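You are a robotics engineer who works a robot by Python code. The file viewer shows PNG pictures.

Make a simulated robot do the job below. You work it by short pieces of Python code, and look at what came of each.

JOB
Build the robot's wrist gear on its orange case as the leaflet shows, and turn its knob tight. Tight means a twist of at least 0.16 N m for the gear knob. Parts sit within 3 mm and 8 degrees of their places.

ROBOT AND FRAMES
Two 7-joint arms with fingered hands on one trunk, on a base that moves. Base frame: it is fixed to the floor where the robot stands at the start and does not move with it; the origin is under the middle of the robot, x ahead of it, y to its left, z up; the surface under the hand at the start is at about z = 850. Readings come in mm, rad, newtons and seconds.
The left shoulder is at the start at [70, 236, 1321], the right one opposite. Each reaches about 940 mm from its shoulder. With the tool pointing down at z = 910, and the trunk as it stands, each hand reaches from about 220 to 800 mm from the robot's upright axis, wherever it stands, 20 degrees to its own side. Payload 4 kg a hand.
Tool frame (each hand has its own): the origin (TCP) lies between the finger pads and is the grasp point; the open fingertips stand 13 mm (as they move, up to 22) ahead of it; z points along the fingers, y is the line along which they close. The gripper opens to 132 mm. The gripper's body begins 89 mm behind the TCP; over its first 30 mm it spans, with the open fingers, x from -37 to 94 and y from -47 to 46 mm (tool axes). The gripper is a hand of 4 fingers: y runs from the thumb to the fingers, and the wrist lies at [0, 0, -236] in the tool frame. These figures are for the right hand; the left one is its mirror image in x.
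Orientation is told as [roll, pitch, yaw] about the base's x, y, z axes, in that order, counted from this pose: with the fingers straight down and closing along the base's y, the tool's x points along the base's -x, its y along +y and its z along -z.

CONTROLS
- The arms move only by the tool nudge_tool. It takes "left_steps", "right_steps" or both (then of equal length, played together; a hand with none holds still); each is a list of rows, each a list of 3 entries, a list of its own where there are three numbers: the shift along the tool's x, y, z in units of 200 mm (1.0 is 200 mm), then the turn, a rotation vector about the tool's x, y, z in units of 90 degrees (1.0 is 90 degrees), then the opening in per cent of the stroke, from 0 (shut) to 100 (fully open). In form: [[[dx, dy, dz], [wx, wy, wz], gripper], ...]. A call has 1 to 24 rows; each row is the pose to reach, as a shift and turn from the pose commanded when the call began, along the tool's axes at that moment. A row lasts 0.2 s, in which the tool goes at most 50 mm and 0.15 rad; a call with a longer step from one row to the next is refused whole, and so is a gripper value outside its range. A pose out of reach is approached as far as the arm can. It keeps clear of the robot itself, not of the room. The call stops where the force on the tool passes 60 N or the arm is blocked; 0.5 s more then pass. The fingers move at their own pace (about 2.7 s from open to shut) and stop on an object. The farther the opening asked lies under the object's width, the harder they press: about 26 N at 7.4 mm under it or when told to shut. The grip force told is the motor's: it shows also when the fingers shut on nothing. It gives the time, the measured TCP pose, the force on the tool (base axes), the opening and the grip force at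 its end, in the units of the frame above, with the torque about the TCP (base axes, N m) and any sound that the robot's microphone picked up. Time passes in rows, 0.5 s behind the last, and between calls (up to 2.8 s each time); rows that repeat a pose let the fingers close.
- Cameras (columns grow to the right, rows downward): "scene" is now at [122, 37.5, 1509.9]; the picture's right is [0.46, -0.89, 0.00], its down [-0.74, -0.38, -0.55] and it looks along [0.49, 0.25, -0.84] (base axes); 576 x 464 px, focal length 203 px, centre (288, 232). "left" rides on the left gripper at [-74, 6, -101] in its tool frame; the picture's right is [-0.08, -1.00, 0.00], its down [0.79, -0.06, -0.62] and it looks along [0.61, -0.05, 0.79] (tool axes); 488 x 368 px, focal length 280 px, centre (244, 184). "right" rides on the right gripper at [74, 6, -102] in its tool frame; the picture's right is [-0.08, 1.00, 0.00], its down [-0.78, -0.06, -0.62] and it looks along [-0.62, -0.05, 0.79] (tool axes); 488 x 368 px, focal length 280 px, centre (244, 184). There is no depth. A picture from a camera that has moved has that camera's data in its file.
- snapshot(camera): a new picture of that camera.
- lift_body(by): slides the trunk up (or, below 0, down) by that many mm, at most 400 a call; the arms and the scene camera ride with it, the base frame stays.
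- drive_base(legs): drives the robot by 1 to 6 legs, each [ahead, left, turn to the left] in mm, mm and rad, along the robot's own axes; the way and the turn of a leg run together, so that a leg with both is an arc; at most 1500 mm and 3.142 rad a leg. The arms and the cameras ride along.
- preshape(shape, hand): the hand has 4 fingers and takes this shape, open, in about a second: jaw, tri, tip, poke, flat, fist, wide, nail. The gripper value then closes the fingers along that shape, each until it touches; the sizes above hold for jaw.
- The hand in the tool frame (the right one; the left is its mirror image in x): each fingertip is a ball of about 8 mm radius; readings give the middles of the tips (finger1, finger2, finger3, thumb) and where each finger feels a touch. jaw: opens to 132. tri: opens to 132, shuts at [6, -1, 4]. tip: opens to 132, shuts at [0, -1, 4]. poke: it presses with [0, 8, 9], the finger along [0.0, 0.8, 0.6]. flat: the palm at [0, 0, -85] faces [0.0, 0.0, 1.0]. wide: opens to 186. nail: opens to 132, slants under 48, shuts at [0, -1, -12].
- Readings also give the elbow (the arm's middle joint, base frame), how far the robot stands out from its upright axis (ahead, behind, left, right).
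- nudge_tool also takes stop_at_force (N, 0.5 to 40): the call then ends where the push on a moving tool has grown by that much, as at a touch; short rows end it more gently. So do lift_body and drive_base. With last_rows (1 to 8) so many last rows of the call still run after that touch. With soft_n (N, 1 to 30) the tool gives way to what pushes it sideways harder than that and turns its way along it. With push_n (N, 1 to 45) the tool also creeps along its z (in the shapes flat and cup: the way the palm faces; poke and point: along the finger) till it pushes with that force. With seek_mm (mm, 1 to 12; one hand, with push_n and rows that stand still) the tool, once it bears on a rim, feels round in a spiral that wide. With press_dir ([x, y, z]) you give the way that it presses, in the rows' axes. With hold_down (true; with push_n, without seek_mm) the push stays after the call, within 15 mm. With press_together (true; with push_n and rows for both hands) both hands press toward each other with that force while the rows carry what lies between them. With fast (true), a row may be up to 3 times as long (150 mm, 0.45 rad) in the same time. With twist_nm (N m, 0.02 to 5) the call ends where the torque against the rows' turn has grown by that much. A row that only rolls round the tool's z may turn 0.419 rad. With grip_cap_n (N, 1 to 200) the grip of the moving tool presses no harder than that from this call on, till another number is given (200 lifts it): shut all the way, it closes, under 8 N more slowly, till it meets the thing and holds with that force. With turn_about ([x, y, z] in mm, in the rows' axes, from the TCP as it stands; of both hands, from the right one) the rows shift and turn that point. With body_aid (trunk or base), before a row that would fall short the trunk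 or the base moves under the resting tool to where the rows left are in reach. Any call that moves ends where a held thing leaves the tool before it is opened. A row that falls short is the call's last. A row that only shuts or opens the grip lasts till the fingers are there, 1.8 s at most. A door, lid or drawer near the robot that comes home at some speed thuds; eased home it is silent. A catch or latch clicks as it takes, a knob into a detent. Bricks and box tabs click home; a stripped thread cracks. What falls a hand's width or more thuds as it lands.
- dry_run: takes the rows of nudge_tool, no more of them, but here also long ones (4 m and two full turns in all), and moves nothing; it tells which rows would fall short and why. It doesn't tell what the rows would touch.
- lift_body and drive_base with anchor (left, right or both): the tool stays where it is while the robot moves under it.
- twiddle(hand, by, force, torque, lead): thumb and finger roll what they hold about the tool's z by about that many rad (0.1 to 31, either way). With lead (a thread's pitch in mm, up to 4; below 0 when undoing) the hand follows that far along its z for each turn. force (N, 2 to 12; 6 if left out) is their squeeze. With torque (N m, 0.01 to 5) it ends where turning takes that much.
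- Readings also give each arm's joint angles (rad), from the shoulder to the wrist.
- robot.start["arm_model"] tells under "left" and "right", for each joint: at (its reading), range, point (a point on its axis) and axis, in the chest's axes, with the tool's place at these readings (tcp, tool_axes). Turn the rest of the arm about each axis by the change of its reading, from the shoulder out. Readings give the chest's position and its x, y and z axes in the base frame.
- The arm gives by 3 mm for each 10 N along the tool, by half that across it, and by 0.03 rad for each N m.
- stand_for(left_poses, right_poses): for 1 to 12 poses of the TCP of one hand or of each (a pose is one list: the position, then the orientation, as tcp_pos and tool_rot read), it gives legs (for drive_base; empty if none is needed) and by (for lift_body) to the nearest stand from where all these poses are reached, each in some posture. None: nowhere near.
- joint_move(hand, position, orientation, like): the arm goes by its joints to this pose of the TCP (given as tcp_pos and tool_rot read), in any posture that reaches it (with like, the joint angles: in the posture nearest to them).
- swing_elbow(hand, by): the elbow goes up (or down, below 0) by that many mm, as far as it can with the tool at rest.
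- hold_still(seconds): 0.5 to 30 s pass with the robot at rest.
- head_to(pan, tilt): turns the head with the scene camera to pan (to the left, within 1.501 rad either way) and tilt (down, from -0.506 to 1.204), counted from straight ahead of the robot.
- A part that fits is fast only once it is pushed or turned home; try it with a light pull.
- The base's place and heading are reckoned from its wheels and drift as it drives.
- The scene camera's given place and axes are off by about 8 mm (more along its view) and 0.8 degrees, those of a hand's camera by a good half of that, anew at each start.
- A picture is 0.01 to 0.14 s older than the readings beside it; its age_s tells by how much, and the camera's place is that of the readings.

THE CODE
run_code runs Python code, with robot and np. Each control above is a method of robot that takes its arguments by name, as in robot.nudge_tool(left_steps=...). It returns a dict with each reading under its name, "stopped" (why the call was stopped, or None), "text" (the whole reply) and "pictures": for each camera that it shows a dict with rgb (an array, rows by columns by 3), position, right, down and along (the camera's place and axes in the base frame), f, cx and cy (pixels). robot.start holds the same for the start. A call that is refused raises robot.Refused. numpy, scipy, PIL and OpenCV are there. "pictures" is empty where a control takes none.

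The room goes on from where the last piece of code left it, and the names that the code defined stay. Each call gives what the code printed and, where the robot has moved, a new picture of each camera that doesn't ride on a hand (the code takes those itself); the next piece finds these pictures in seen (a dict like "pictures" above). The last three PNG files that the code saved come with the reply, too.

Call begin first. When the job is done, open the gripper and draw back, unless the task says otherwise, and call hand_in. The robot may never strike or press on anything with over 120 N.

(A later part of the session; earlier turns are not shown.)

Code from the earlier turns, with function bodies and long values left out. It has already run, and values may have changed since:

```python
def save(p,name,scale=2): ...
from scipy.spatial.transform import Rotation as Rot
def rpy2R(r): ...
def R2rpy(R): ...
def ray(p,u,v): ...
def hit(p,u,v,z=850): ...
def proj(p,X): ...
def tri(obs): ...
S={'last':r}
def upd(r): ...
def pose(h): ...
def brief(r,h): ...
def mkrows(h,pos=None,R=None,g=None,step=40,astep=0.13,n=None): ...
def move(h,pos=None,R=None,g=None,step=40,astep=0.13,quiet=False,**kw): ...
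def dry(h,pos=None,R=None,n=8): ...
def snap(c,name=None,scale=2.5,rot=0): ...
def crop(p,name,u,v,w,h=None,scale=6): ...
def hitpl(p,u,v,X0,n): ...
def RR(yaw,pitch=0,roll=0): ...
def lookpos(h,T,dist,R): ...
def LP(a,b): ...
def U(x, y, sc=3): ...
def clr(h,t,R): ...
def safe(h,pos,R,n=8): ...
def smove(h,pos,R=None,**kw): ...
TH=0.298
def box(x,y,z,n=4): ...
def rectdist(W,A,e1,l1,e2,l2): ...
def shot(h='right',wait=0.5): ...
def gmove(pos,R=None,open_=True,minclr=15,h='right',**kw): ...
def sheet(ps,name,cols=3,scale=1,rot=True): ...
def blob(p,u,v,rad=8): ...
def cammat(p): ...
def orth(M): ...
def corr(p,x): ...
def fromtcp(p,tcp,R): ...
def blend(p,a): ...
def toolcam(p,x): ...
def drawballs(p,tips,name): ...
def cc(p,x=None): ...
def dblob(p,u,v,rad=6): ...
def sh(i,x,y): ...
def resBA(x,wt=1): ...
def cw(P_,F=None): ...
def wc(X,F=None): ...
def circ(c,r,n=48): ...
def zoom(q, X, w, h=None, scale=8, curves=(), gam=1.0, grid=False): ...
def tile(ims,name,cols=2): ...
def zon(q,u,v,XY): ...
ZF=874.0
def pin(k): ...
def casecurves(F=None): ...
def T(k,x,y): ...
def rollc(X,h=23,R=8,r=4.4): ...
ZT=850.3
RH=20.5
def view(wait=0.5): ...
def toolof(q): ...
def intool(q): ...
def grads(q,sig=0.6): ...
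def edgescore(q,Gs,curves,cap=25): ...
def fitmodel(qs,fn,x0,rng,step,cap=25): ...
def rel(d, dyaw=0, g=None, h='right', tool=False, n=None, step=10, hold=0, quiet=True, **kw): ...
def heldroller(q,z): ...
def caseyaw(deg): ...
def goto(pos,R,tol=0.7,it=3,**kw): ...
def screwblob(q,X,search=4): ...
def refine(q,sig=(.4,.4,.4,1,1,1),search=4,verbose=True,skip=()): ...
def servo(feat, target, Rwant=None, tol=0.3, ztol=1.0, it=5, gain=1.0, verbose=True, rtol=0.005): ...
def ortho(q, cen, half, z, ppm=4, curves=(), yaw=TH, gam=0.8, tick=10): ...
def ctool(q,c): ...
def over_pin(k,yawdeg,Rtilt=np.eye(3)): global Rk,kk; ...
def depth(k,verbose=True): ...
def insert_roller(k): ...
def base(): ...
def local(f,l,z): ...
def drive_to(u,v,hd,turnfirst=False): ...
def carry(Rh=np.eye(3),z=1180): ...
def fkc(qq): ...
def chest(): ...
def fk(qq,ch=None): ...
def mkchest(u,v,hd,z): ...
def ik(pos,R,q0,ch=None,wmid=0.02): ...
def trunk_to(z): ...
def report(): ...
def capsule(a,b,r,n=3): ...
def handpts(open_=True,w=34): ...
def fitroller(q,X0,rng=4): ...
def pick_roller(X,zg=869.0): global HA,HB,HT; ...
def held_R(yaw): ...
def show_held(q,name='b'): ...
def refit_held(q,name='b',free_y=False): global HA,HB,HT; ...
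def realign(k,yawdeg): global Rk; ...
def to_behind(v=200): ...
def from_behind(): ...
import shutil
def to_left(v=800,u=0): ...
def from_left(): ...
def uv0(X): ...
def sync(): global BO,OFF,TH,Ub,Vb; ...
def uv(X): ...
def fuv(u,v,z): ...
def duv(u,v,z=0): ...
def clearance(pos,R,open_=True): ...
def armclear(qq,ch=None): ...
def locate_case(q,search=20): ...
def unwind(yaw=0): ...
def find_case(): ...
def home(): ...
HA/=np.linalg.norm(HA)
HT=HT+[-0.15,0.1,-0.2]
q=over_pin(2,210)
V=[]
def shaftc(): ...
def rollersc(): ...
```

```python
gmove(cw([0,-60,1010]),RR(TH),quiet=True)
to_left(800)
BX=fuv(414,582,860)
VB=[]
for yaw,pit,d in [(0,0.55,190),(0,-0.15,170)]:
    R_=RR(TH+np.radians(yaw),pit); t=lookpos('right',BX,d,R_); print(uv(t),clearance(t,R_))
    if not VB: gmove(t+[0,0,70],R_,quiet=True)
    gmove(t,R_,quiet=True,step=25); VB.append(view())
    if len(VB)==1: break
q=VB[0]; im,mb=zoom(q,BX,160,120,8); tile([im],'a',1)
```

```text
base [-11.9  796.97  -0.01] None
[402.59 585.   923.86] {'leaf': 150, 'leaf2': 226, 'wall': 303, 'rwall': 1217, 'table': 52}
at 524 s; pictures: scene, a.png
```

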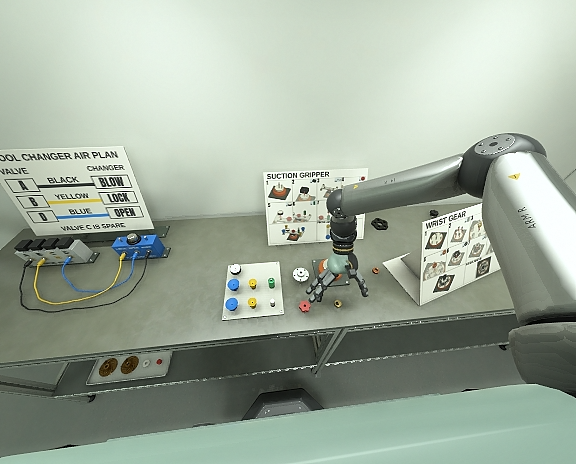

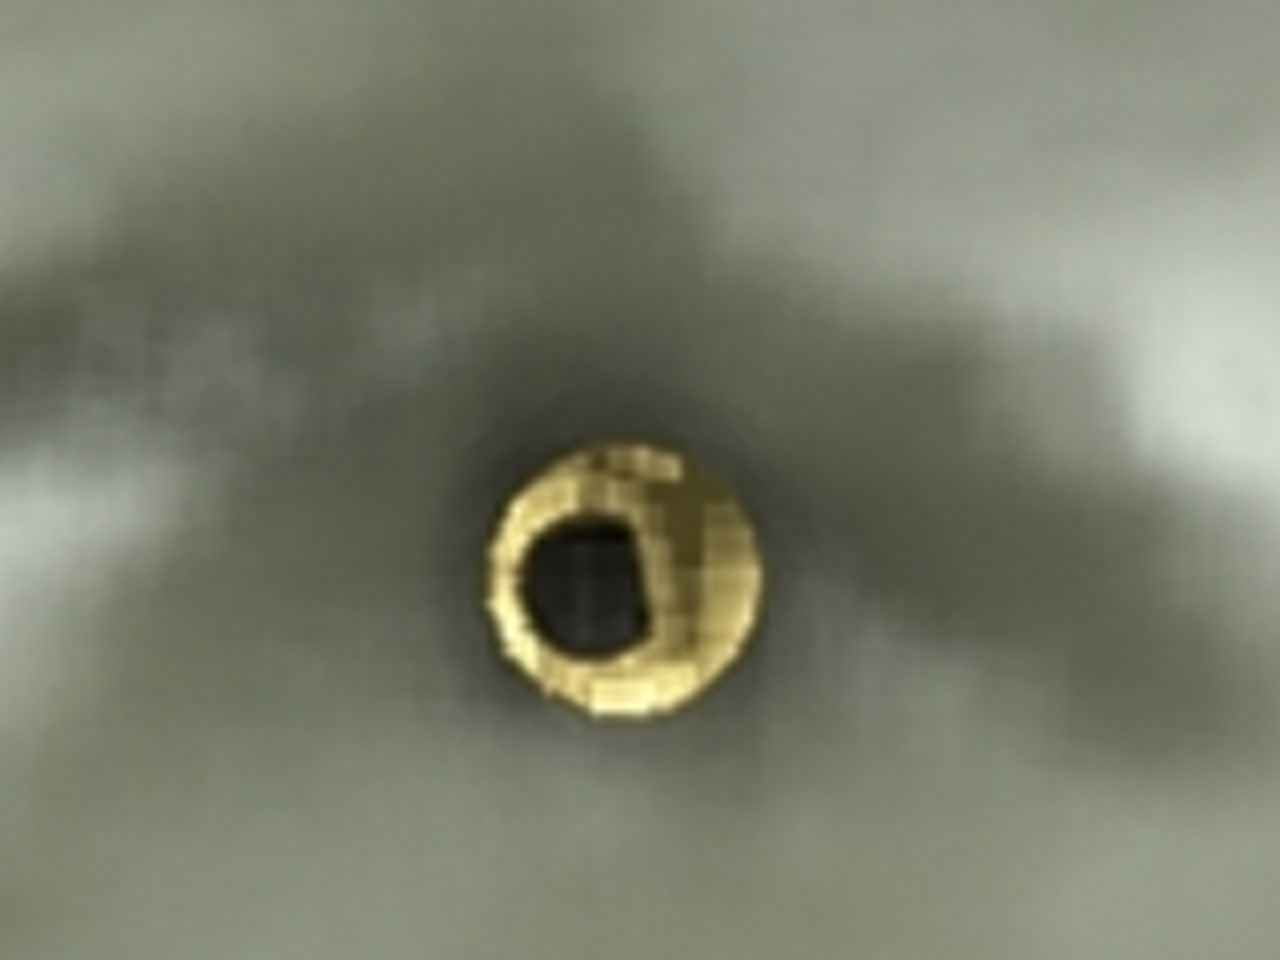

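```python
X0=hit(VB[0],*mb(626,580),860)
R_=RR(TH,-0.15); t=lookpos('right',X0,200,R_); print(uv(t),clearance(t,R_))
gmove(t,R_,quiet=True,step=25); VB.append(view())
def rz(a): return Rot.from_euler('z',a).as_matrix()
def camlocal(Rc=11.4,rh=5.9,e=2.7,fl=4.1,sgn=1):
    # origin: hole axis on the top face; the flat faces +x; the body's centre is at sgn*e
    a=np.arccos(fl/rh); th=np.linspace(a,2*np.pi-a,30); arc=np.stack([rh*np.cos(th),rh*np.sin(th),0*th],1)
    line=np.linspace(arc[-1],arc[0],12)
    return [circ([sgn*e,0,0],Rc),arc,line]
def fn(x,q=None): return [c@rz(x[3]/10).T+x[:3] for c in camlocal(*x[4:8])]
a0=TH-np.pi/2+0.15
x0=np.r_[X0-2.7*np.array([np.cos(a0),np.sin(a0),0]),a0*10,11.4,5.9,2.7,4.1]
x,s_=fitmodel(VB,fn,x0,[1,1,2,1.5,0,0,0,0],[.5,.5,.5,.75,.5,.5,.5,.5],cap=40)
x,s_=fitmodel(VB,fn,x,[0]*8,[.4]*8,cap=40); print(uv(x[:3]),np.degrees(x[3]/10-TH),x[4:],s_)
BC=x.copy()
tile([zoom(qv,X0,60,60,11,fn(x)+[(fn(x)[0]*[1,1,0]+[0,0,ZT],2)])[0] for qv in VB],'a',2)
```

```text
[348.54 587.31 908.34] {'leaf': 169, 'leaf2': 318, 'wall': 503, 'rwall': 1219, 'table': 44}
[405.32 587.06 859.85] -82.80318699629018 [11.73  6.09  3.03  4.41] 28.43621032109416
at 527 s; pictures: scene, a.png
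```

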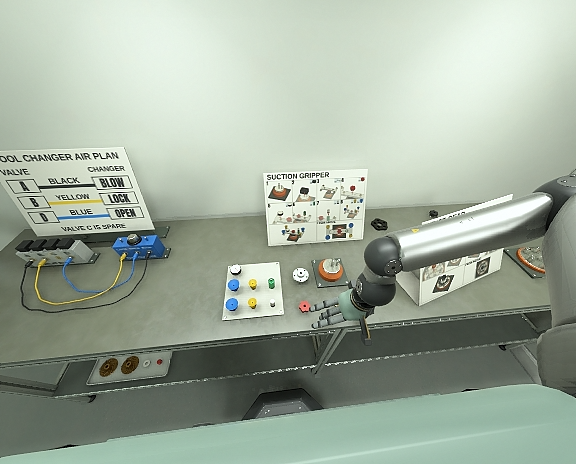

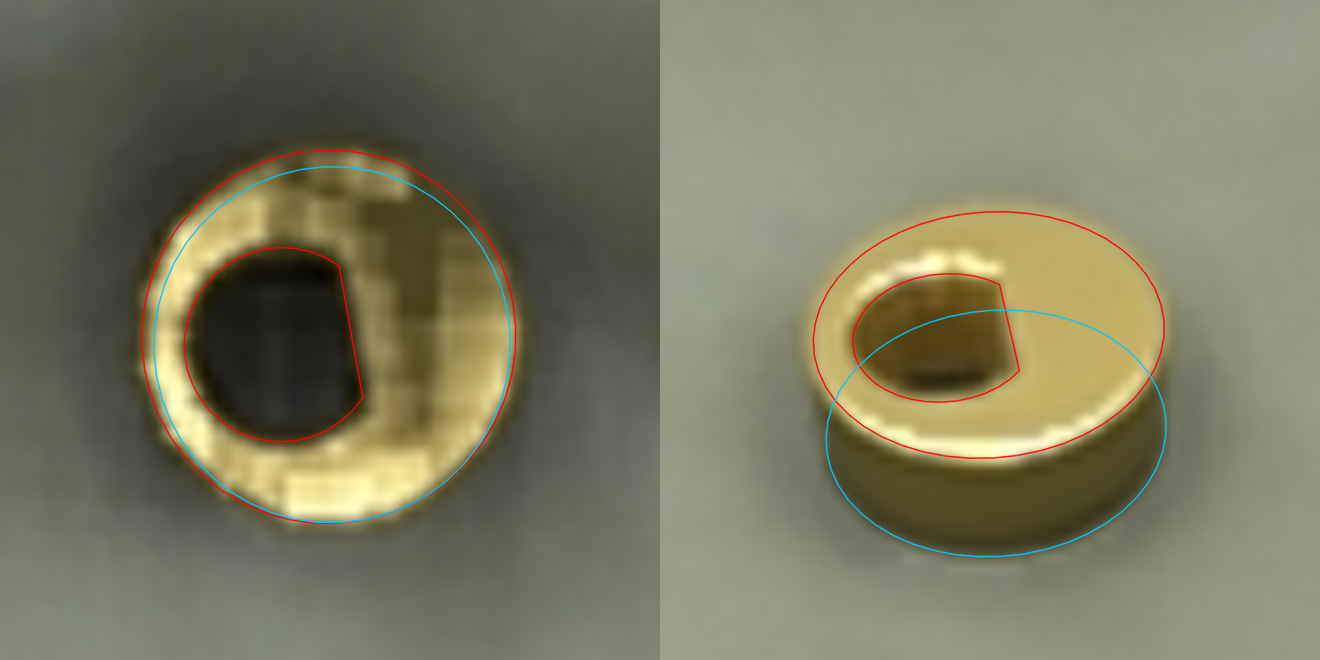

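```python
CAMP=[11.9,6.1,3.0,4.4]; CT=9.7
def fitcam(q,X0,a0,sgn=1,rng=2.5,arng=0.15):
    loc=camlocal(*CAMP,sgn)
    fn=lambda x,q=None:[c@rz(x[2]/10).T+[x[0],x[1],X0[2]] for c in loc]
    x,s_=fitmodel(q,fn,[X0[0],X0[1],a0*10],[rng,rng,arng*10],[.8,.8,.75],cap=40)
    return np.array([x[0],x[1],X0[2]]),x[2]/10,s_,fn(x)
def body(X,a,sgn=1): return X+sgn*CAMP[2]*np.array([np.cos(a),np.sin(a),0])
Xc=np.array([BC[0],BC[1],ZT+CT]); ac=BC[3]/10
PSI=210
Rg=RR(ac+np.radians(PSI)-np.pi/2)
print(np.degrees(R2rpy(Rg)[2]-TH))
rel([0,0,30],g=30)
goto(body(Xc,ac)*[1,1,0]+[0,0,905],Rg,it=1,step=20)
q=view(); Xc,ac,s_,cv=fitcam(q,Xc,ac); print(uv(Xc),np.degrees(ac-TH),s_)
t0,Rt=q['tool']; rel(body(Xc,ac)*[1,1,0]+[0,0,868]-t0,step=6,stop_at_force=5)
q=view(); Xc,ac,s_,cv=fitcam(q,Xc,ac); t0,Rt=q['tool']; print(uv(Xc),np.degrees(ac-TH),s_,'body in tool',Rt.T@(body(Xc,ac)-t0),R2rpy(Rt)[:2]*1000,t0[2])
tile([zoom(q,Xc,160,120,8,cv)[0]],'a',1)
```

```text
37.19681300370983
[404.99 587.78 860.  ] -82.06791955692402 34.52114459218158
[404.66 587.18 860.  ] -81.70196408114498 31.085183250236206 body in tool [ 0.37 -0.53  7.77] [ 1.04 -1.64] 867.7674187274897
at 533 s; pictures: scene, a.png
```

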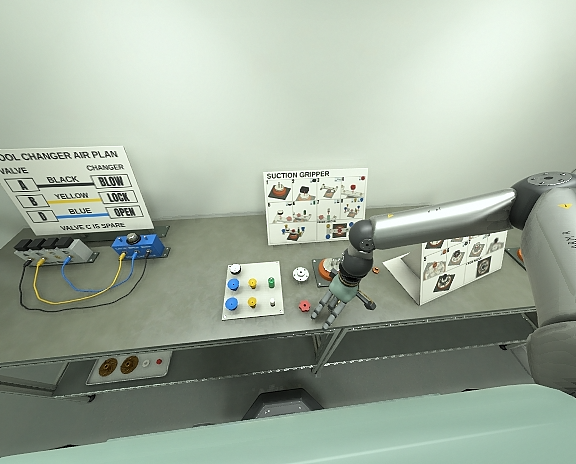

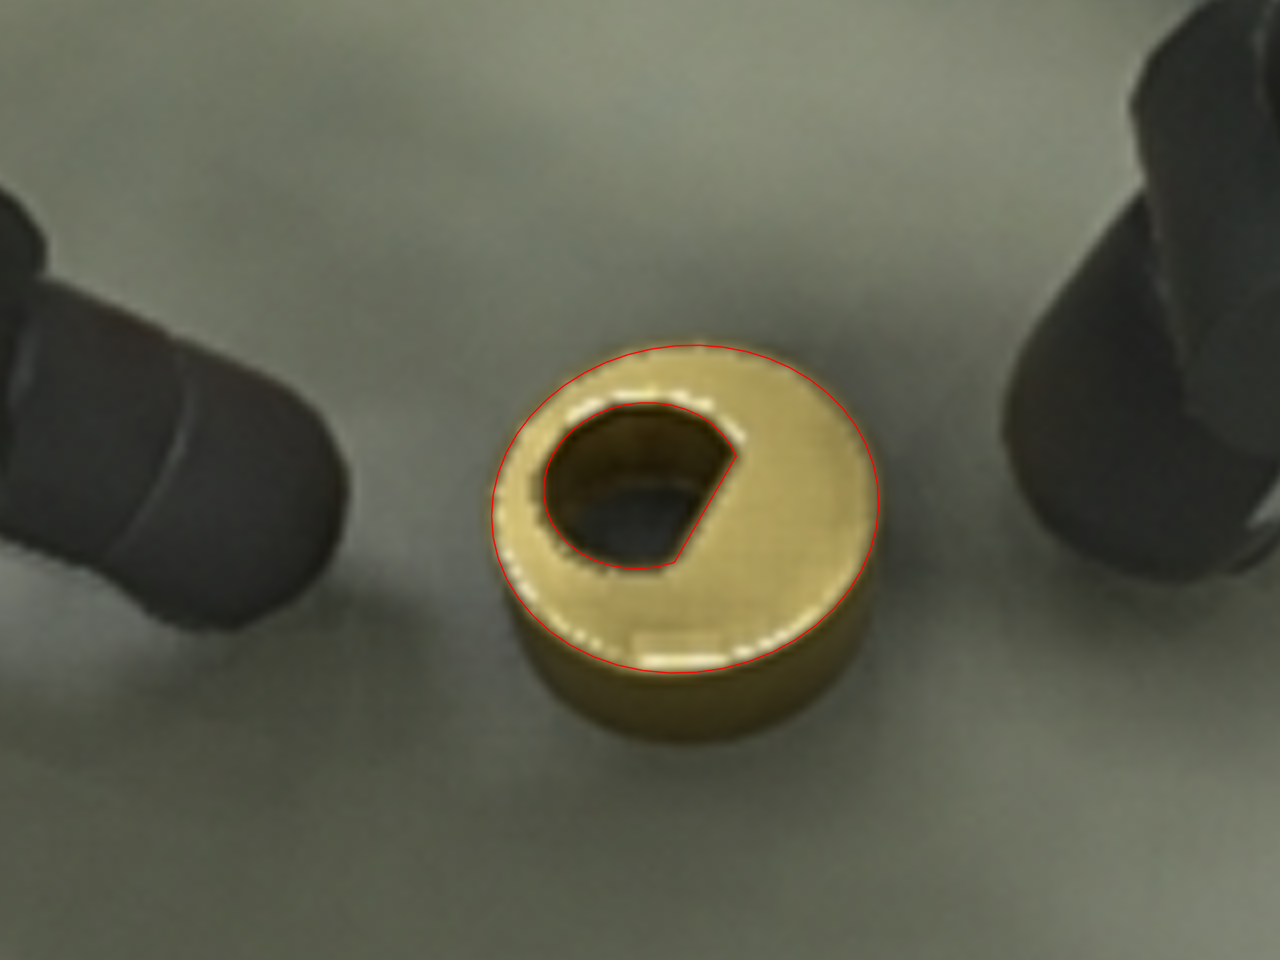

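```python
rel([0.3,-0.4,0],tool=True,g=23)
r=rel([0,0,-9],step=1,stop_at_force=2.5,quiet=False)
q=view(); Xc,ac,s_,cv=fitcam(q,Xc,ac); t0,Rt=q['tool']; print(S['last']['right_mean force'],q['tips'],'body in tool',Rt.T@(body(Xc,ac)-t0),R2rpy(Rt)[:2]*1000,t0[2])
tile([zoom(q,Xc,120,90,8,cv)[0]],'a',1)
```

```text
right t 535.9 pos [220.9, 670.5, 865.2] rot [0.001, -0.002, 0.917] F [-0.2, 0.6, -0.4] M [0.02, -0.02, 0.05] w 30.5 gf 0.0 stop stopped in row 6 (right hand): the force on the tool changed by as much as was asked; the commanded pose now lies on the row's line, as far along as the tool got
   | right joints allow a turn about the tool's z of: [2.443, -3.665]
   | stopped in row 6 (right hand): the force on the tool changed by as much as was asked; the commanded pose now lies on the row's line, as far along as the tool got
[-0.17, -0.06, -0.01] [[23.1, 101.7, -11.9], [0.3, 22.8, 4.8], [-22.6, 98.9, -8.6], [0.0, -23.2, 3.0]] body in tool [ 0.15 -1.68  4.97] [ 0.77 -1.64] 864.9688152295594
at 536 s; pictures: scene, a.png
```

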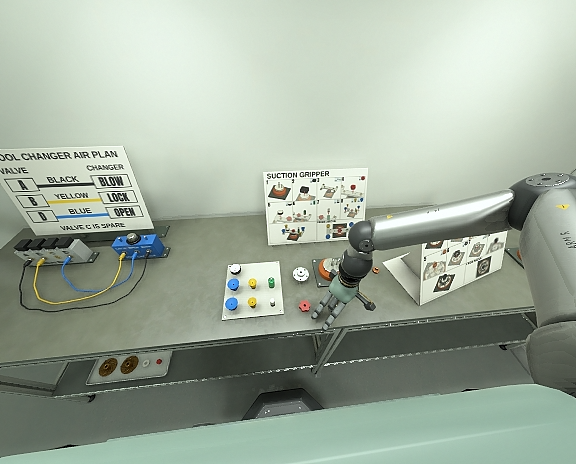

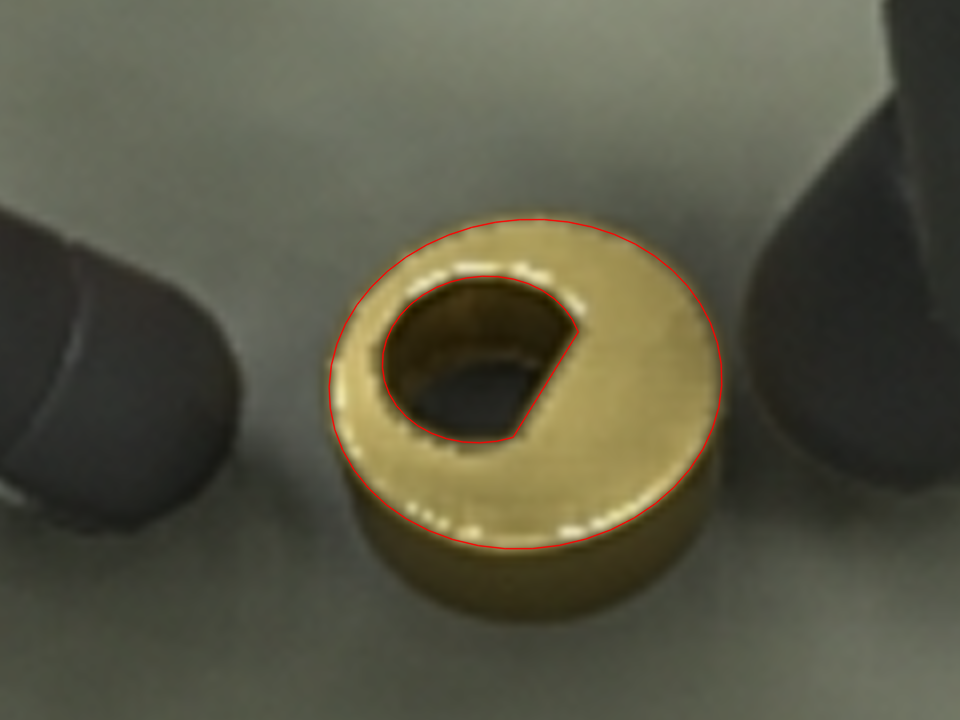

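```python
rel([0,-1.5,0],tool=True)
r=rel([0,0,0],hold=4,push_n=2.5,quiet=False)
q0=view(); Xc,ac,s_,cv=fitcam(q0,Xc,ac); t0,Rt=q0['tool']; print(S['last']['right_mean force'],q0['tips'],'body in tool',Rt.T@(body(Xc,ac)-t0),R2rpy(Rt)[:2]*1000,t0[2])
```

```text
right t 538.0 pos [222.2, 669.8, 863.9] rot [0.004, -0.002, 0.916] F [0.3, 0.1, 1.7] M [0.01, 0.03, -0.02] w 30.9 gf 0.0 stop None
   | right_touch: [-, [0.8, 21.4, 14.6], -, -]
   | right joints allow a turn about the tool's z of: [2.443, -3.665]
[-0.06, 0.12, 2.06] [[23.1, 101.7, -11.9], [0.3, 22.8, 4.8], [-22.6, 98.9, -8.6], [0.0, -23.2, 3.0]] body in tool [-0.44 -0.03  3.88] [ 2.38 -1.6 ] 863.883852946892
at 539 s; pictures: scene
```

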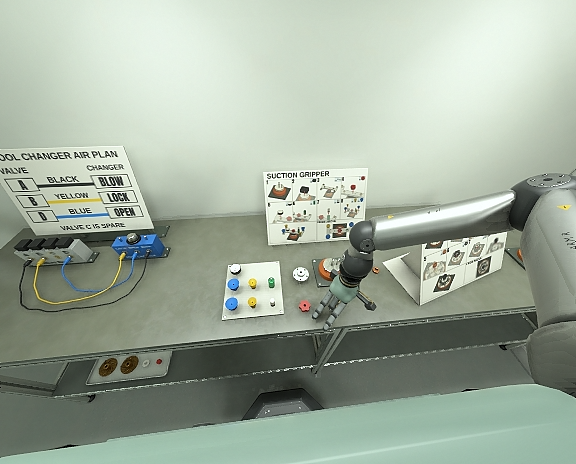

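```python
rel([0,0,50],step=12)
r=upd(robot.preshape(shape='nail',hand='right')); print(r['right_fingertips'],r['right_width'])
ims=[]
for g in [34,26,18]:
    r=rel([0,0,0],g=g,hold=3); print(g,r['right_fingertips'],r['right_width'])
    q=view(); ims.append(zoom(intool(q),[0,0,-10],260,150,3.5,gam=0.6)[0])
tile(ims,'a',1)
ps=snap('scene'); crop(ps,'b',340,300,90,90,10)
```

```text
[[23.1, 101.7, -11.9], [-0.5, 72.1, 6.3], [-22.6, 98.9, -8.6], [-0.4, -72.1, 5.1]] 130.6
34 [[23.1, 101.7, -11.9], [0.7, 30.3, -10.8], [-23.0, 101.4, -12.1], [-0.1, -32.4, -12.4]] 42.4
26 [[23.1, 101.7, -11.9], [0.2, 25.5, -11.0], [-23.8, 98.5, -9.0], [0.1, -27.4, -13.3]] 34.1
18 [[23.2, 102.5, -12.8], [0.1, 19.3, -11.0], [-22.9, 102.9, -12.8], [0.4, -22.3, -12.9]] 23.5
at 549 s; pictures: scene, a.png, b.png
```

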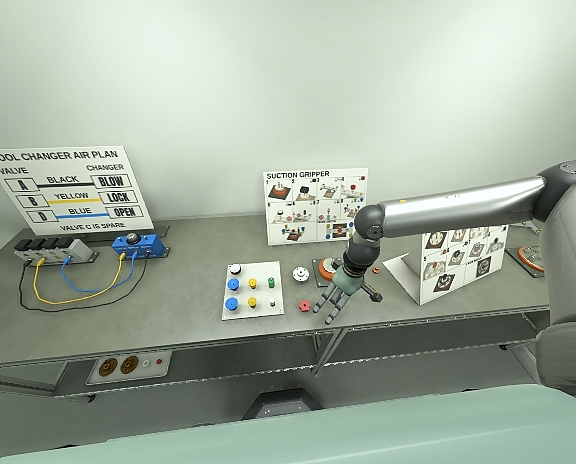

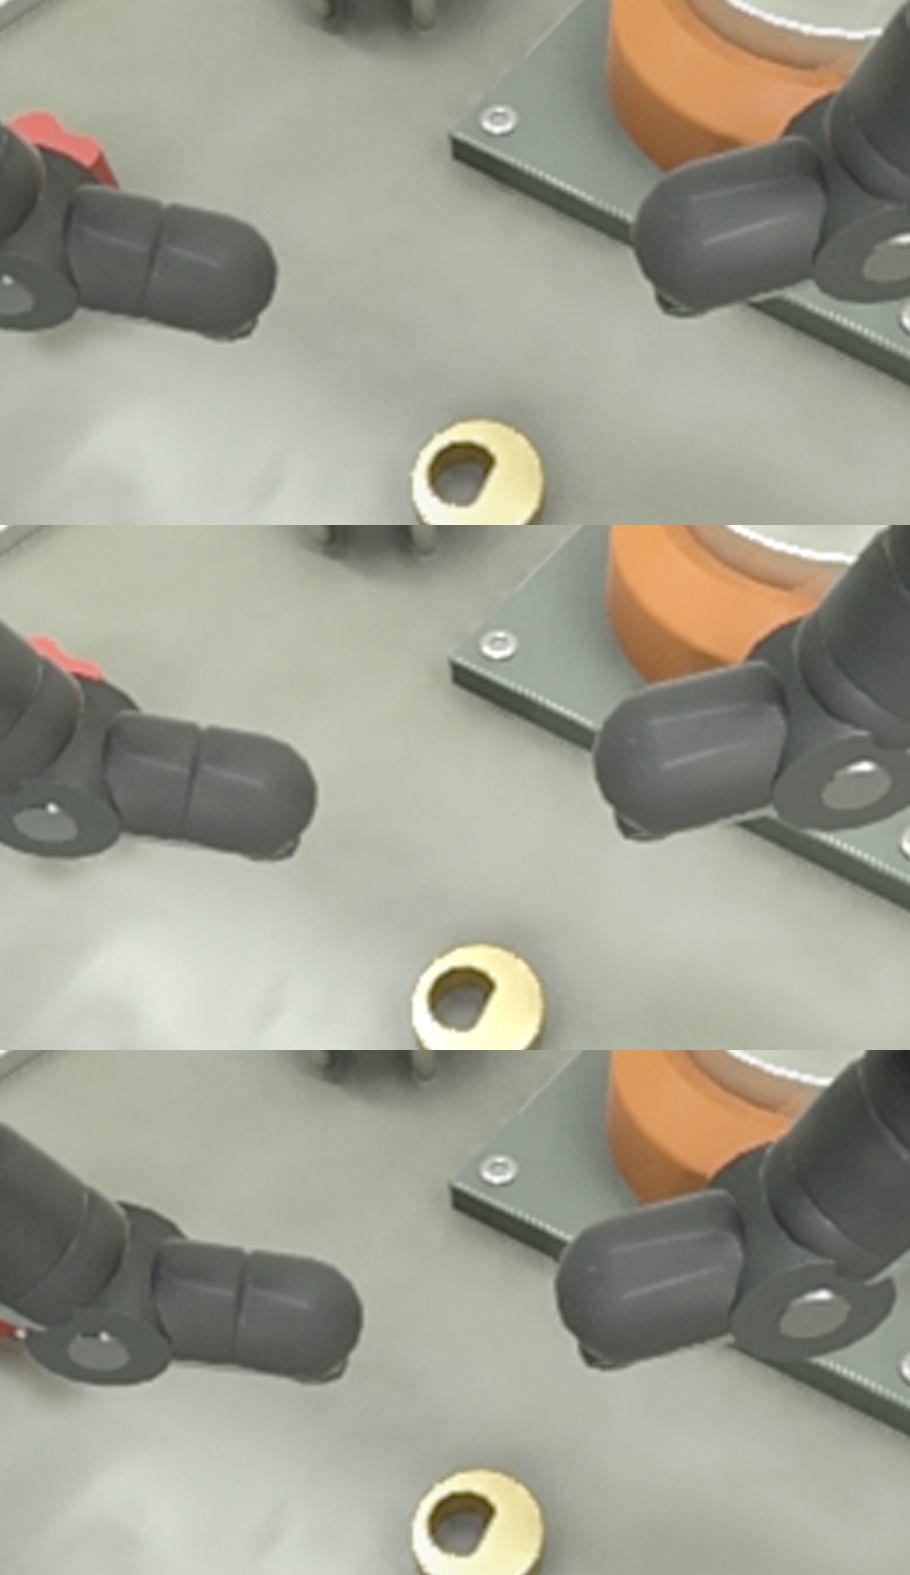

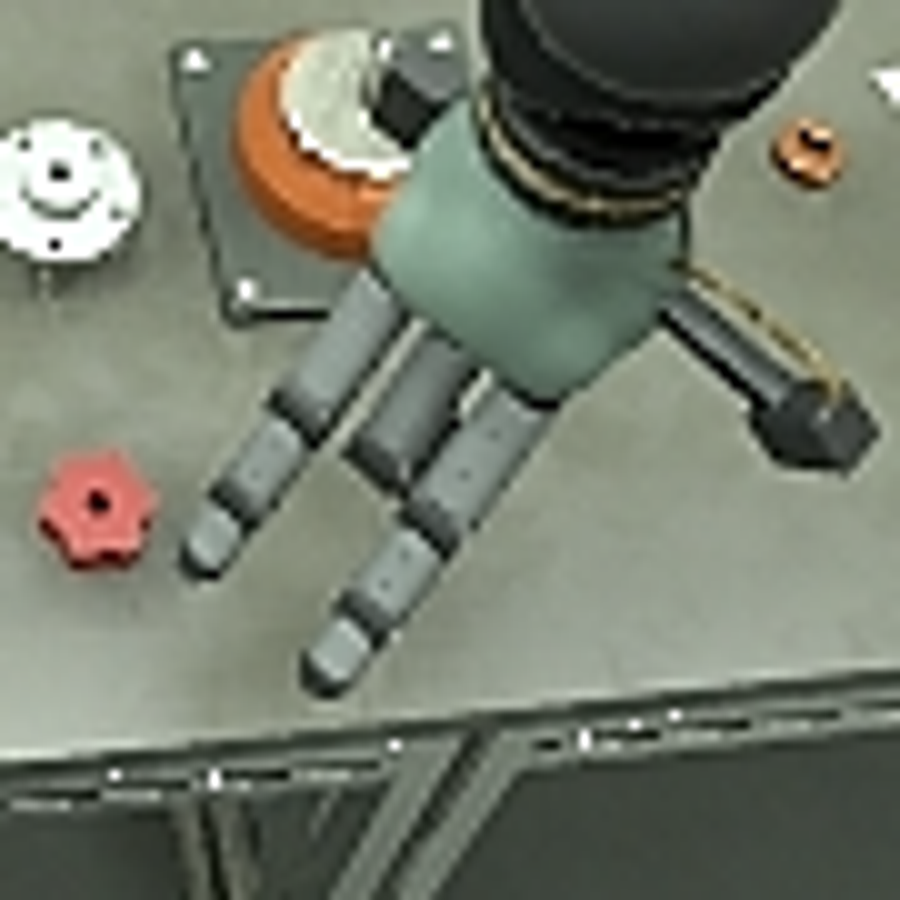

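```python
rel([0,0,0],g=26,hold=2)
Rg=RR(ac+np.radians(PSI)-np.pi/2,0,0.03)
print('y axis z',Rg[2,1])
GP=np.array([0,-0.3,-12.0])
def over_body(z,tol=0.5,it=3,sgn=1):
    global Xc,ac,q,cv
    for i in range(it+1):
        q=view(); Xc,ac,s_,cv=fitcam(q,Xc,ac,sgn); t0,Rt=q['tool']; assert s_>15
        e_=body(Xc,ac,sgn)*[1,1,0]+[0,0,z]-(t0+Rt@GP); print('  err tool',Rt.T@e_,round(s_,1),np.degrees(ac-TH).round(1))
        if np.hypot(*e_[:2])<tol and abs(e_[2])<1.2 or i==it: break
        r=rel(e_*(1 if np.linalg.norm(e_)>3 else 0.75),step=5,**({'stop_at_force':5} if e_[2]<-3 else {})); assert not r['stopped']
goto(body(Xc,ac)*[1,1,0]+[0,0,895]-Rg@GP,Rg,it=1,step=10)
over_body(863.5,tol=0.7)
r=rel([0,0,0],hold=6,push_n=3,quiet=False)
q0=view(); Xc,ac,s_,cv=fitcam(q0,Xc,ac); t0,Rt=q0['tool']; print(S['last']['right_mean force'],q0['tips'],'body in tool',Rt.T@(body(Xc,ac)-t0),Rt[2],t0[2])
tile([zoom(q0,Xc,160,100,8,cv)[0]],'a',1)
```

```text
y axis z 0.029995500202495657
  err tool [ 1.01 -2.59 31.52] 33.2 -79.3
  err tool [ 0.71 -0.19 -0.28] 29.1 -83.6
  err tool [ 0.5  -0.09 -0.86] 28.8 -83.0
right t 556.7 pos [222.4, 670.2, 847.5] rot [0.024, -0.001, 0.909] F [1.3, -1.4, 3.7] M [-0.07, -0.11, 0.03] w 34.8 gf 0.0 stop None
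   | right_touch: [-, -, -, [-0.3, -26.8, -4.1]]
   | right joints allow a turn about the tool's z of: [2.443, -3.665]
[0.58, -0.36, 4.46] [[23.2, 102.5, -12.8], [0.1, 24.9, -11.5], [-22.9, 102.9, -12.8], [0.1, -27.1, -12.8]] body in tool [  1.01   0.27 -12.93] [-0.    0.03 -1.  ] 847.0721673260816
at 557 s; pictures: scene, a.png
```

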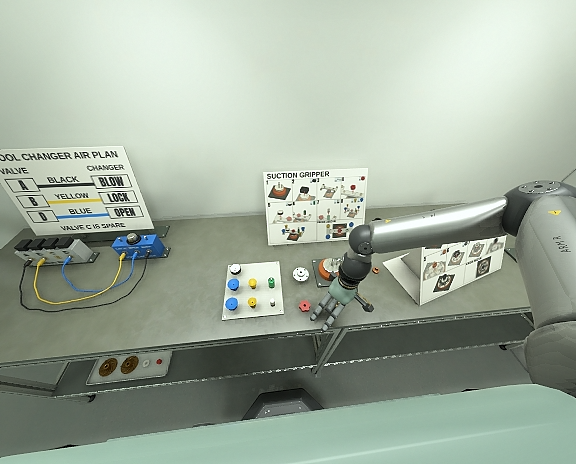

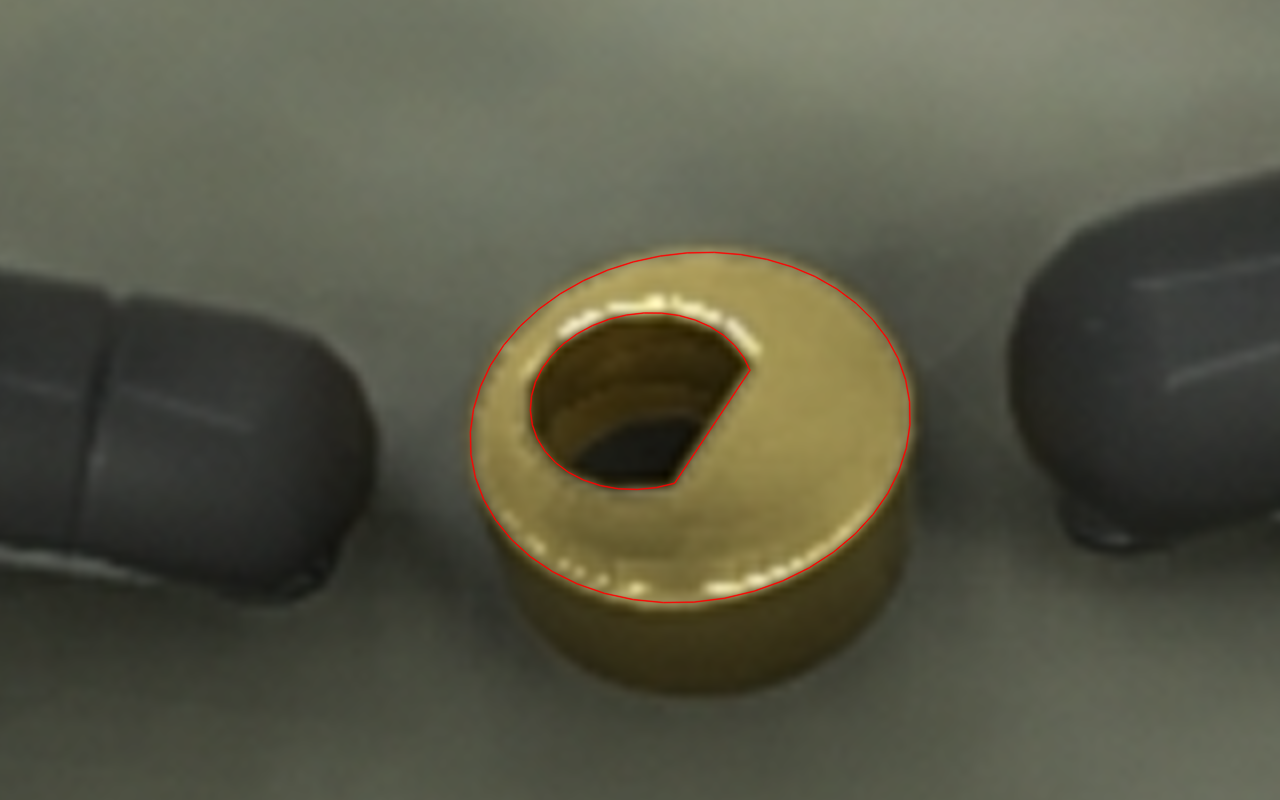

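```python
rel([0.9,0.2,-1.2],tool=True)
r=rel([0,0,0],hold=4,push_n=3)
q0=view(); Xc,ac,s_,cv=fitcam(q0,Xc,ac); t0,Rt=q0['tool']; bt=Rt.T@(body(Xc,ac)-t0); print(S['last']['right_mean force'],'body in tool',bt,Rt[2],t0[2])
if abs(bt[0])<0.9:
    r=rel([0,0,0],g=0,hold=8,push_n=3,grip_cap_n=9,quiet=False); print(r['right_fingertips'])
    q1=view()
    r=rel([0,0,8],step=4,quiet=False); print(r['right_fingertips'])
    q2=view()
    tile([zoom(intool(qq),[0,0,-10],120,90,6,gam=0.8)[0] for qq in (q0,q1,q2)],'a',2)
```

```text
[0.24, -0.25, 3.92] body in tool [  1.15  -0.52 -12.08] [-0.    0.02 -1.  ] 847.935287223451
at 560 s; pictures: scene
```

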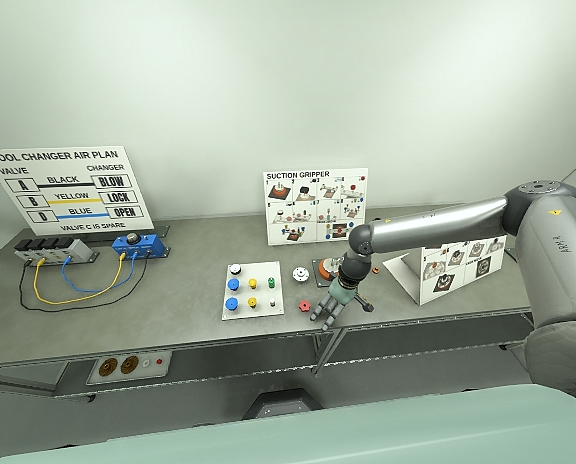

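```python
def cam_in_tool(q,ztop,HAv,x0=(0,0),a0=None,sgn=1,rng=2.5,arng=0.15):
    # returns the hole centre on the top face (tool frame), its frame (x = flat's normal, z = up) and curves
    qt=intool(q); Rh=Rot.align_vectors([HAv],[[0,0,1]])[0].as_matrix()@np.diag([1,-1,-1.])
    loc=camlocal(*CAMP,sgn)
    def fr(x): Rm=Rh@rz(x[2]/10); b=np.array([x[0],x[1],ztop]); return b-sgn*CAMP[2]*Rm[:,0],Rm
    def fn(x,q=None): o,Rm=fr(x); return [c@Rm.T+o for c in loc]
    x,s_=fitmodel(qt,fn,[x0[0],x0[1],a0*10],[rng,rng,arng*10],[.8,.8,.75],cap=40)
    o,Rm=fr(x); return o,Rm,x,s_,fn(x)
def tool_angle(q,ac,HAv):
    Rh=Rot.align_vectors([HAv],[[0,0,1]])[0].as_matrix()@np.diag([1,-1,-1.]); d=Rh.T@q['tool'][1].T@np.array([np.cos(ac),np.sin(ac),0]); return np.arctan2(d[1],d[0])
HA=q0['tool'][1].T@np.array([0,0,-1.]); at=tool_angle(q0,ac,HA)
o,Rm,x,s_,cv=cam_in_tool(q0,-13.1,HA,a0=at); print(x,s_,S['last']['right_touch'] if 'right_touch' in S['last'] else '')
for i in range(3):
    if abs(x[0])<0.7 and abs(x[1]+0.3)<1.0: break
    rel([0,0,4]); rel([x[0],x[1]+0.3,0],tool=True); rel([0,0,-2.5])
    r=rel([0,0,0],hold=5,push_n=3)
    q0=view(); o,Rm,x,s_,cv=cam_in_tool(q0,-13.1,HA,a0=at); print(x,s_,S['last']['right_mean force'],S['last'].get('right_touch'),q0['tool'][0][2])
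```

```text
[ 1.87 -0.56 10.5 ] 28.450915153319833 [None, None, None, [-0.2, -27.5, -2.7]]
[-1.28 -0.23 10.41] 29.075679875978913 [0.87, 0.06, 3.98] [None, None, None, [-0.1, -27.5, -3.2]] 847.168394732706
[ 0.88 -0.78 10.05] 28.399746013726773 [-0.02, -0.16, 2.5] [None, None, None, [0.1, -27.2, -2.7]] 847.7725498929208
[-1.09  0.74 10.43] 29.171895758437667 [-0.32, -1.44, 4.47] [None, None, None, [-0.1, -27.3, -3.7]] 847.8292677885242
at 571 s; pictures: scene
```

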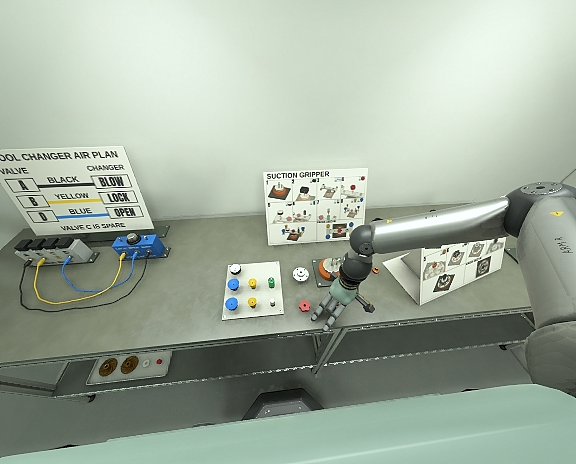

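```python
rel([0,0,4]); rel([-0.7,0.4,0],tool=True); rel([0,0,-2.5])
r=rel([0,0,0],hold=5,push_n=3)
q0=view(); o,Rm,x,s_,cv=cam_in_tool(q0,-12.5,HA,a0=at); print(x,s_,S['last']['right_mean force'],S['last'].get('right_touch'),q0['tool'][0][2])
x_before=x.copy()
if abs(x[0])<1.3:
    r=rel([0,0,0],g=0,hold=8,push_n=3,grip_cap_n=9,quiet=False); print(r['right_fingertips'])
    q1=view()
    r=rel([0,0,8],step=4,quiet=False); print(r['right_fingertips'])
    q2=view()
    tile([zoom(intool(qq),[0,0,-10],120,90,6,cv,gam=0.8)[0] for qq in (q0,q1,q2)],'a',2)
```

```text
[-0.84 -0.14 10.26] 29.019311395450952 [0.22, 0.19, 4.57] [None, None, None, [0.0, -27.1, -2.5]] 847.4747161701838
right t 578.8 pos [219.1, 669.6, 850.0] rot [0.042, 0.003, 0.912] F [-3.8, 0.6, 3.0] M [0.2, 0.25, 0.05] w 18.8 gf 8.8 stop None
   | right_touch: [[21.1, 88.6, 2.8], [0.2, 10.4, -12.1], [-23.3, 91.1, 2.6], [-0.5, -13.7, -13.2]]
   | right joints allow a turn about the tool's z of: [2.443, -3.665]
[[23.0, 90.9, -2.1], [-0.2, 16.4, -10.4], [-23.0, 91.3, -2.7], [-0.5, -20.7, -12.6]]
right t 580.1 pos [219.9, 668.8, 856.3] rot [0.029, 0.001, 0.909] F [0.7, -0.2, -0.1] M [0.01, 0.01, -0.01] w 18.8 gf 8.7 stop None
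   | right_touch: [-, [0.1, 9.5, -12.4], -, [-0.7, -14.1, -13.0]]
   | right joints allow a turn about the tool's z of: [2.443, -3.665]
[[23.5, 86.2, -0.1], [-0.2, 16.4, -10.4], [-23.3, 87.1, 0.0], [-0.5, -20.7, -12.6]]
at 581 s; pictures: scene, a.png
```

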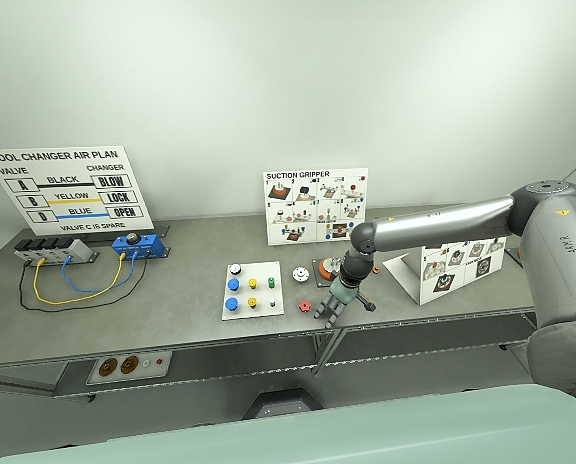

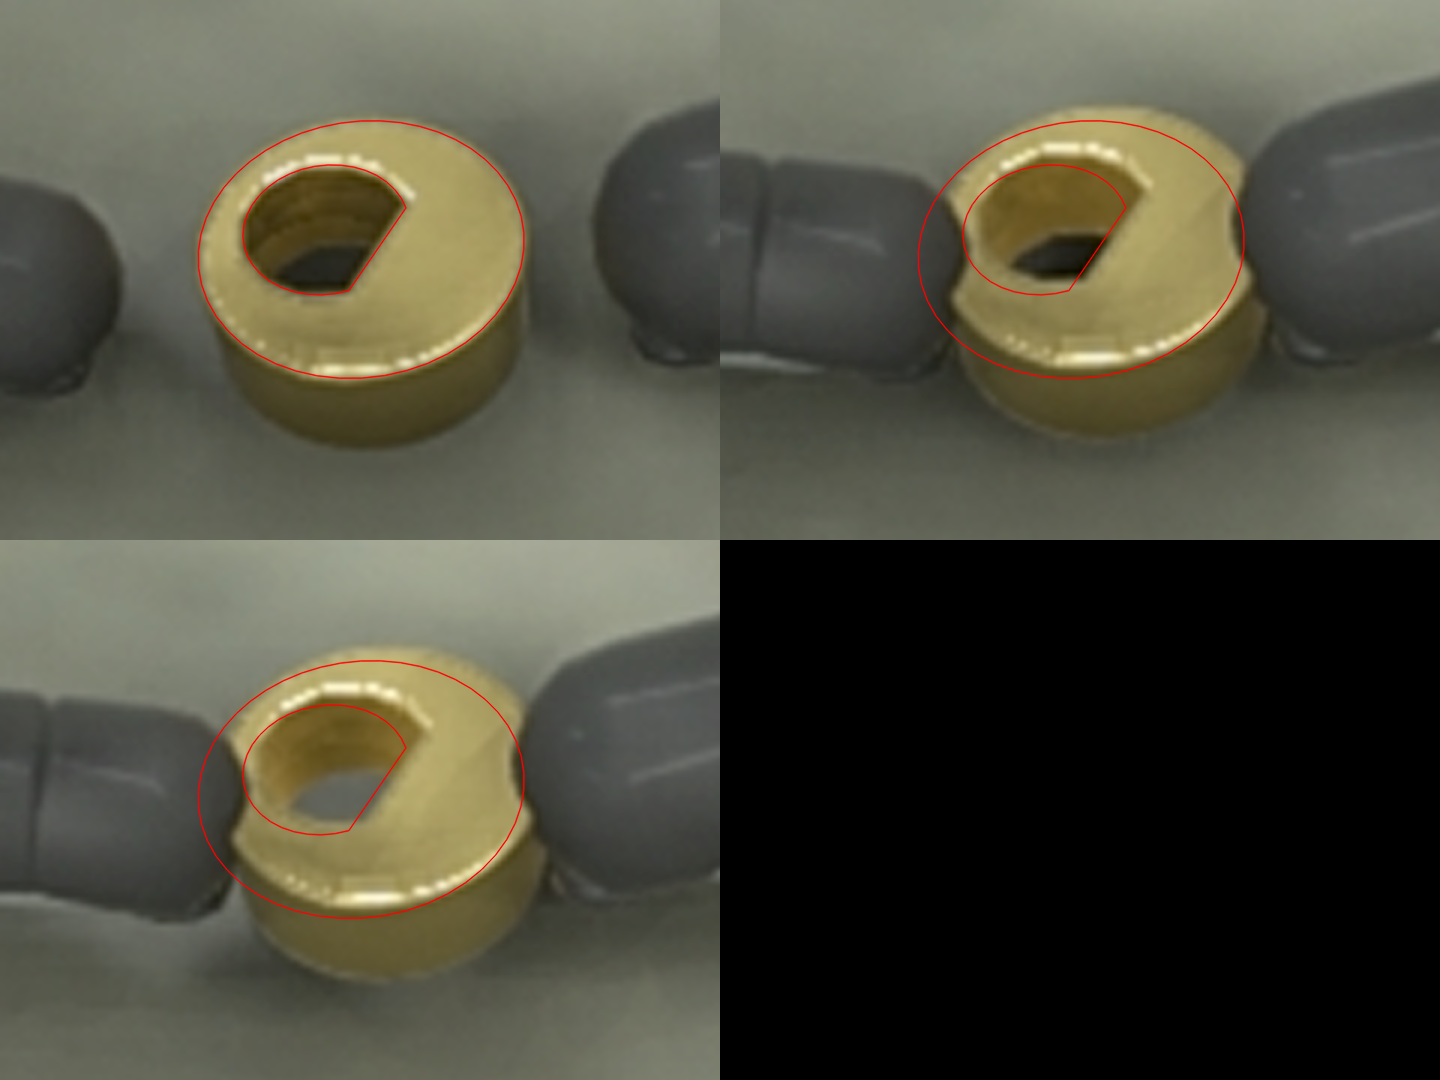

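```python
rel([0,0,60],step=10)
q3=view(); print(q3['tips'],S['last'].get('right_touch'))
def arc(c,r,a0,a1,n=16):
    a=np.radians(np.linspace(a0,a1,n)); return np.array(c,float)+np.stack([r*np.cos(a),r*np.sin(a),0*a],1)
def cam_curves(o,Rm,prm,sgn=1,gap=38,th=None):
    # o: hole axis on the top face; Rm: x flat normal, z up (all in the tool frame)
    loc=camlocal(*prm[:4],sgn); th=prm[4] if len(prm)>4 else CT
    an=np.degrees(np.arctan2(*(Rm.T@[1,0,0])[1::-1]))
    b=[sgn*prm[2],0,0]
    L=[arc(b,prm[0],an-90+gap,an+90-gap,20),arc(b,prm[0],an+90+gap,an+270-gap,20),loc[1],loc[2],arc(np.array(b)-[0,0,th],prm[0],an-55,an+55,20)]
    return [c@Rm.T+o for c in L]
def fit_held_cam(q,o,Rm,prm,sgn=1,free=(1,1,1,1,1,1),rng=(1.5,2.5,0,0,0,0)):
    qt=intool(q); fr=np.array(free,float)
    def ps_(x): x=x*fr; return o+x[:3],Rot.from_rotvec(x[3:6]/12).as_matrix()@Rm
    x,s_=fitmodel(qt,lambda x,q=None:cam_curves(*ps_(x),prm,sgn),np.zeros(6),rng,[.5]*6,cap=40)
    x,s_=fitmodel(qt,lambda x,q=None:cam_curves(*ps_(x),prm,sgn),x,[0]*6,[.6]*6,cap=40)
    o2,R2=ps_(x); print('d',x*fr,round(s_,1),'o',o2,'up',R2[:,2]); return o2,R2
# calibrate the outline on the picture before closing
o0,Rm0,x,s_,cv=cam_in_tool(q0,-12.5,HA,a0=at)
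def fnc(x,q=None): return cam_curves(o0+[x[0],x[1],0],Rm0@rz(x[2]/12),x[3:8])
x,s_=fitmodel(intool(q0),fnc,[0,0,0,*CAMP,CT],[0]*8,[.3]*8,cap=40); x,s_=fitmodel(intool(q0),fnc,x,[0]*8,[.3]*8,cap=40); print(x,s_)
PRM=x[3:8].copy(); o0=o0+[x[0],x[1],0]; Rm0=Rm0@rz(x[2]/12); print(o0,Rm0[:,2])
ims=[zoom(intool(q0),[0,0,-10],90,80,8,cam_curves(o0,Rm0,PRM))[0]]
for qq in (q1,q2,q3):
    o,Rm=fit_held_cam(qq,o0,Rm0,PRM); ims.append(zoom(intool(qq),[0,0,-10],90,80,8,cam_curves(o,Rm,PRM))[0])
tile(ims,'a',2)
```

```text
[[23.5, 86.2, -0.1], [-0.2, 16.4, -10.4], [-23.3, 87.1, 0.0], [-0.5, -20.7, -12.6]] [None, [-0.2, 10.1, -12.0], None, [-0.4, -14.8, -12.7]]
[ 0.03  0.12  0.38 11.99  5.99  3.17  4.3   9.37] 27.052592820979662
[ -2.37   2.54 -12.44] [-0.    0.02 -1.  ]
d [-1.01 -1.38 -0.1   0.21 -0.2   0.27] 23.1 o [ -3.37   1.16 -12.54] up [ 0.02  0.04 -1.  ]
d [ 0.39 -1.46 -1.78  0.11  0.17  0.16] 20.1 o [ -1.97   1.08 -14.22] up [-0.02  0.03 -1.  ]
d [-0.02 -1.43 -1.34  0.23 -0.03 -0.06] 27.0 o [ -2.39   1.11 -13.78] up [ 0.    0.04 -1.  ]
at 583 s; pictures: scene, a.png
```

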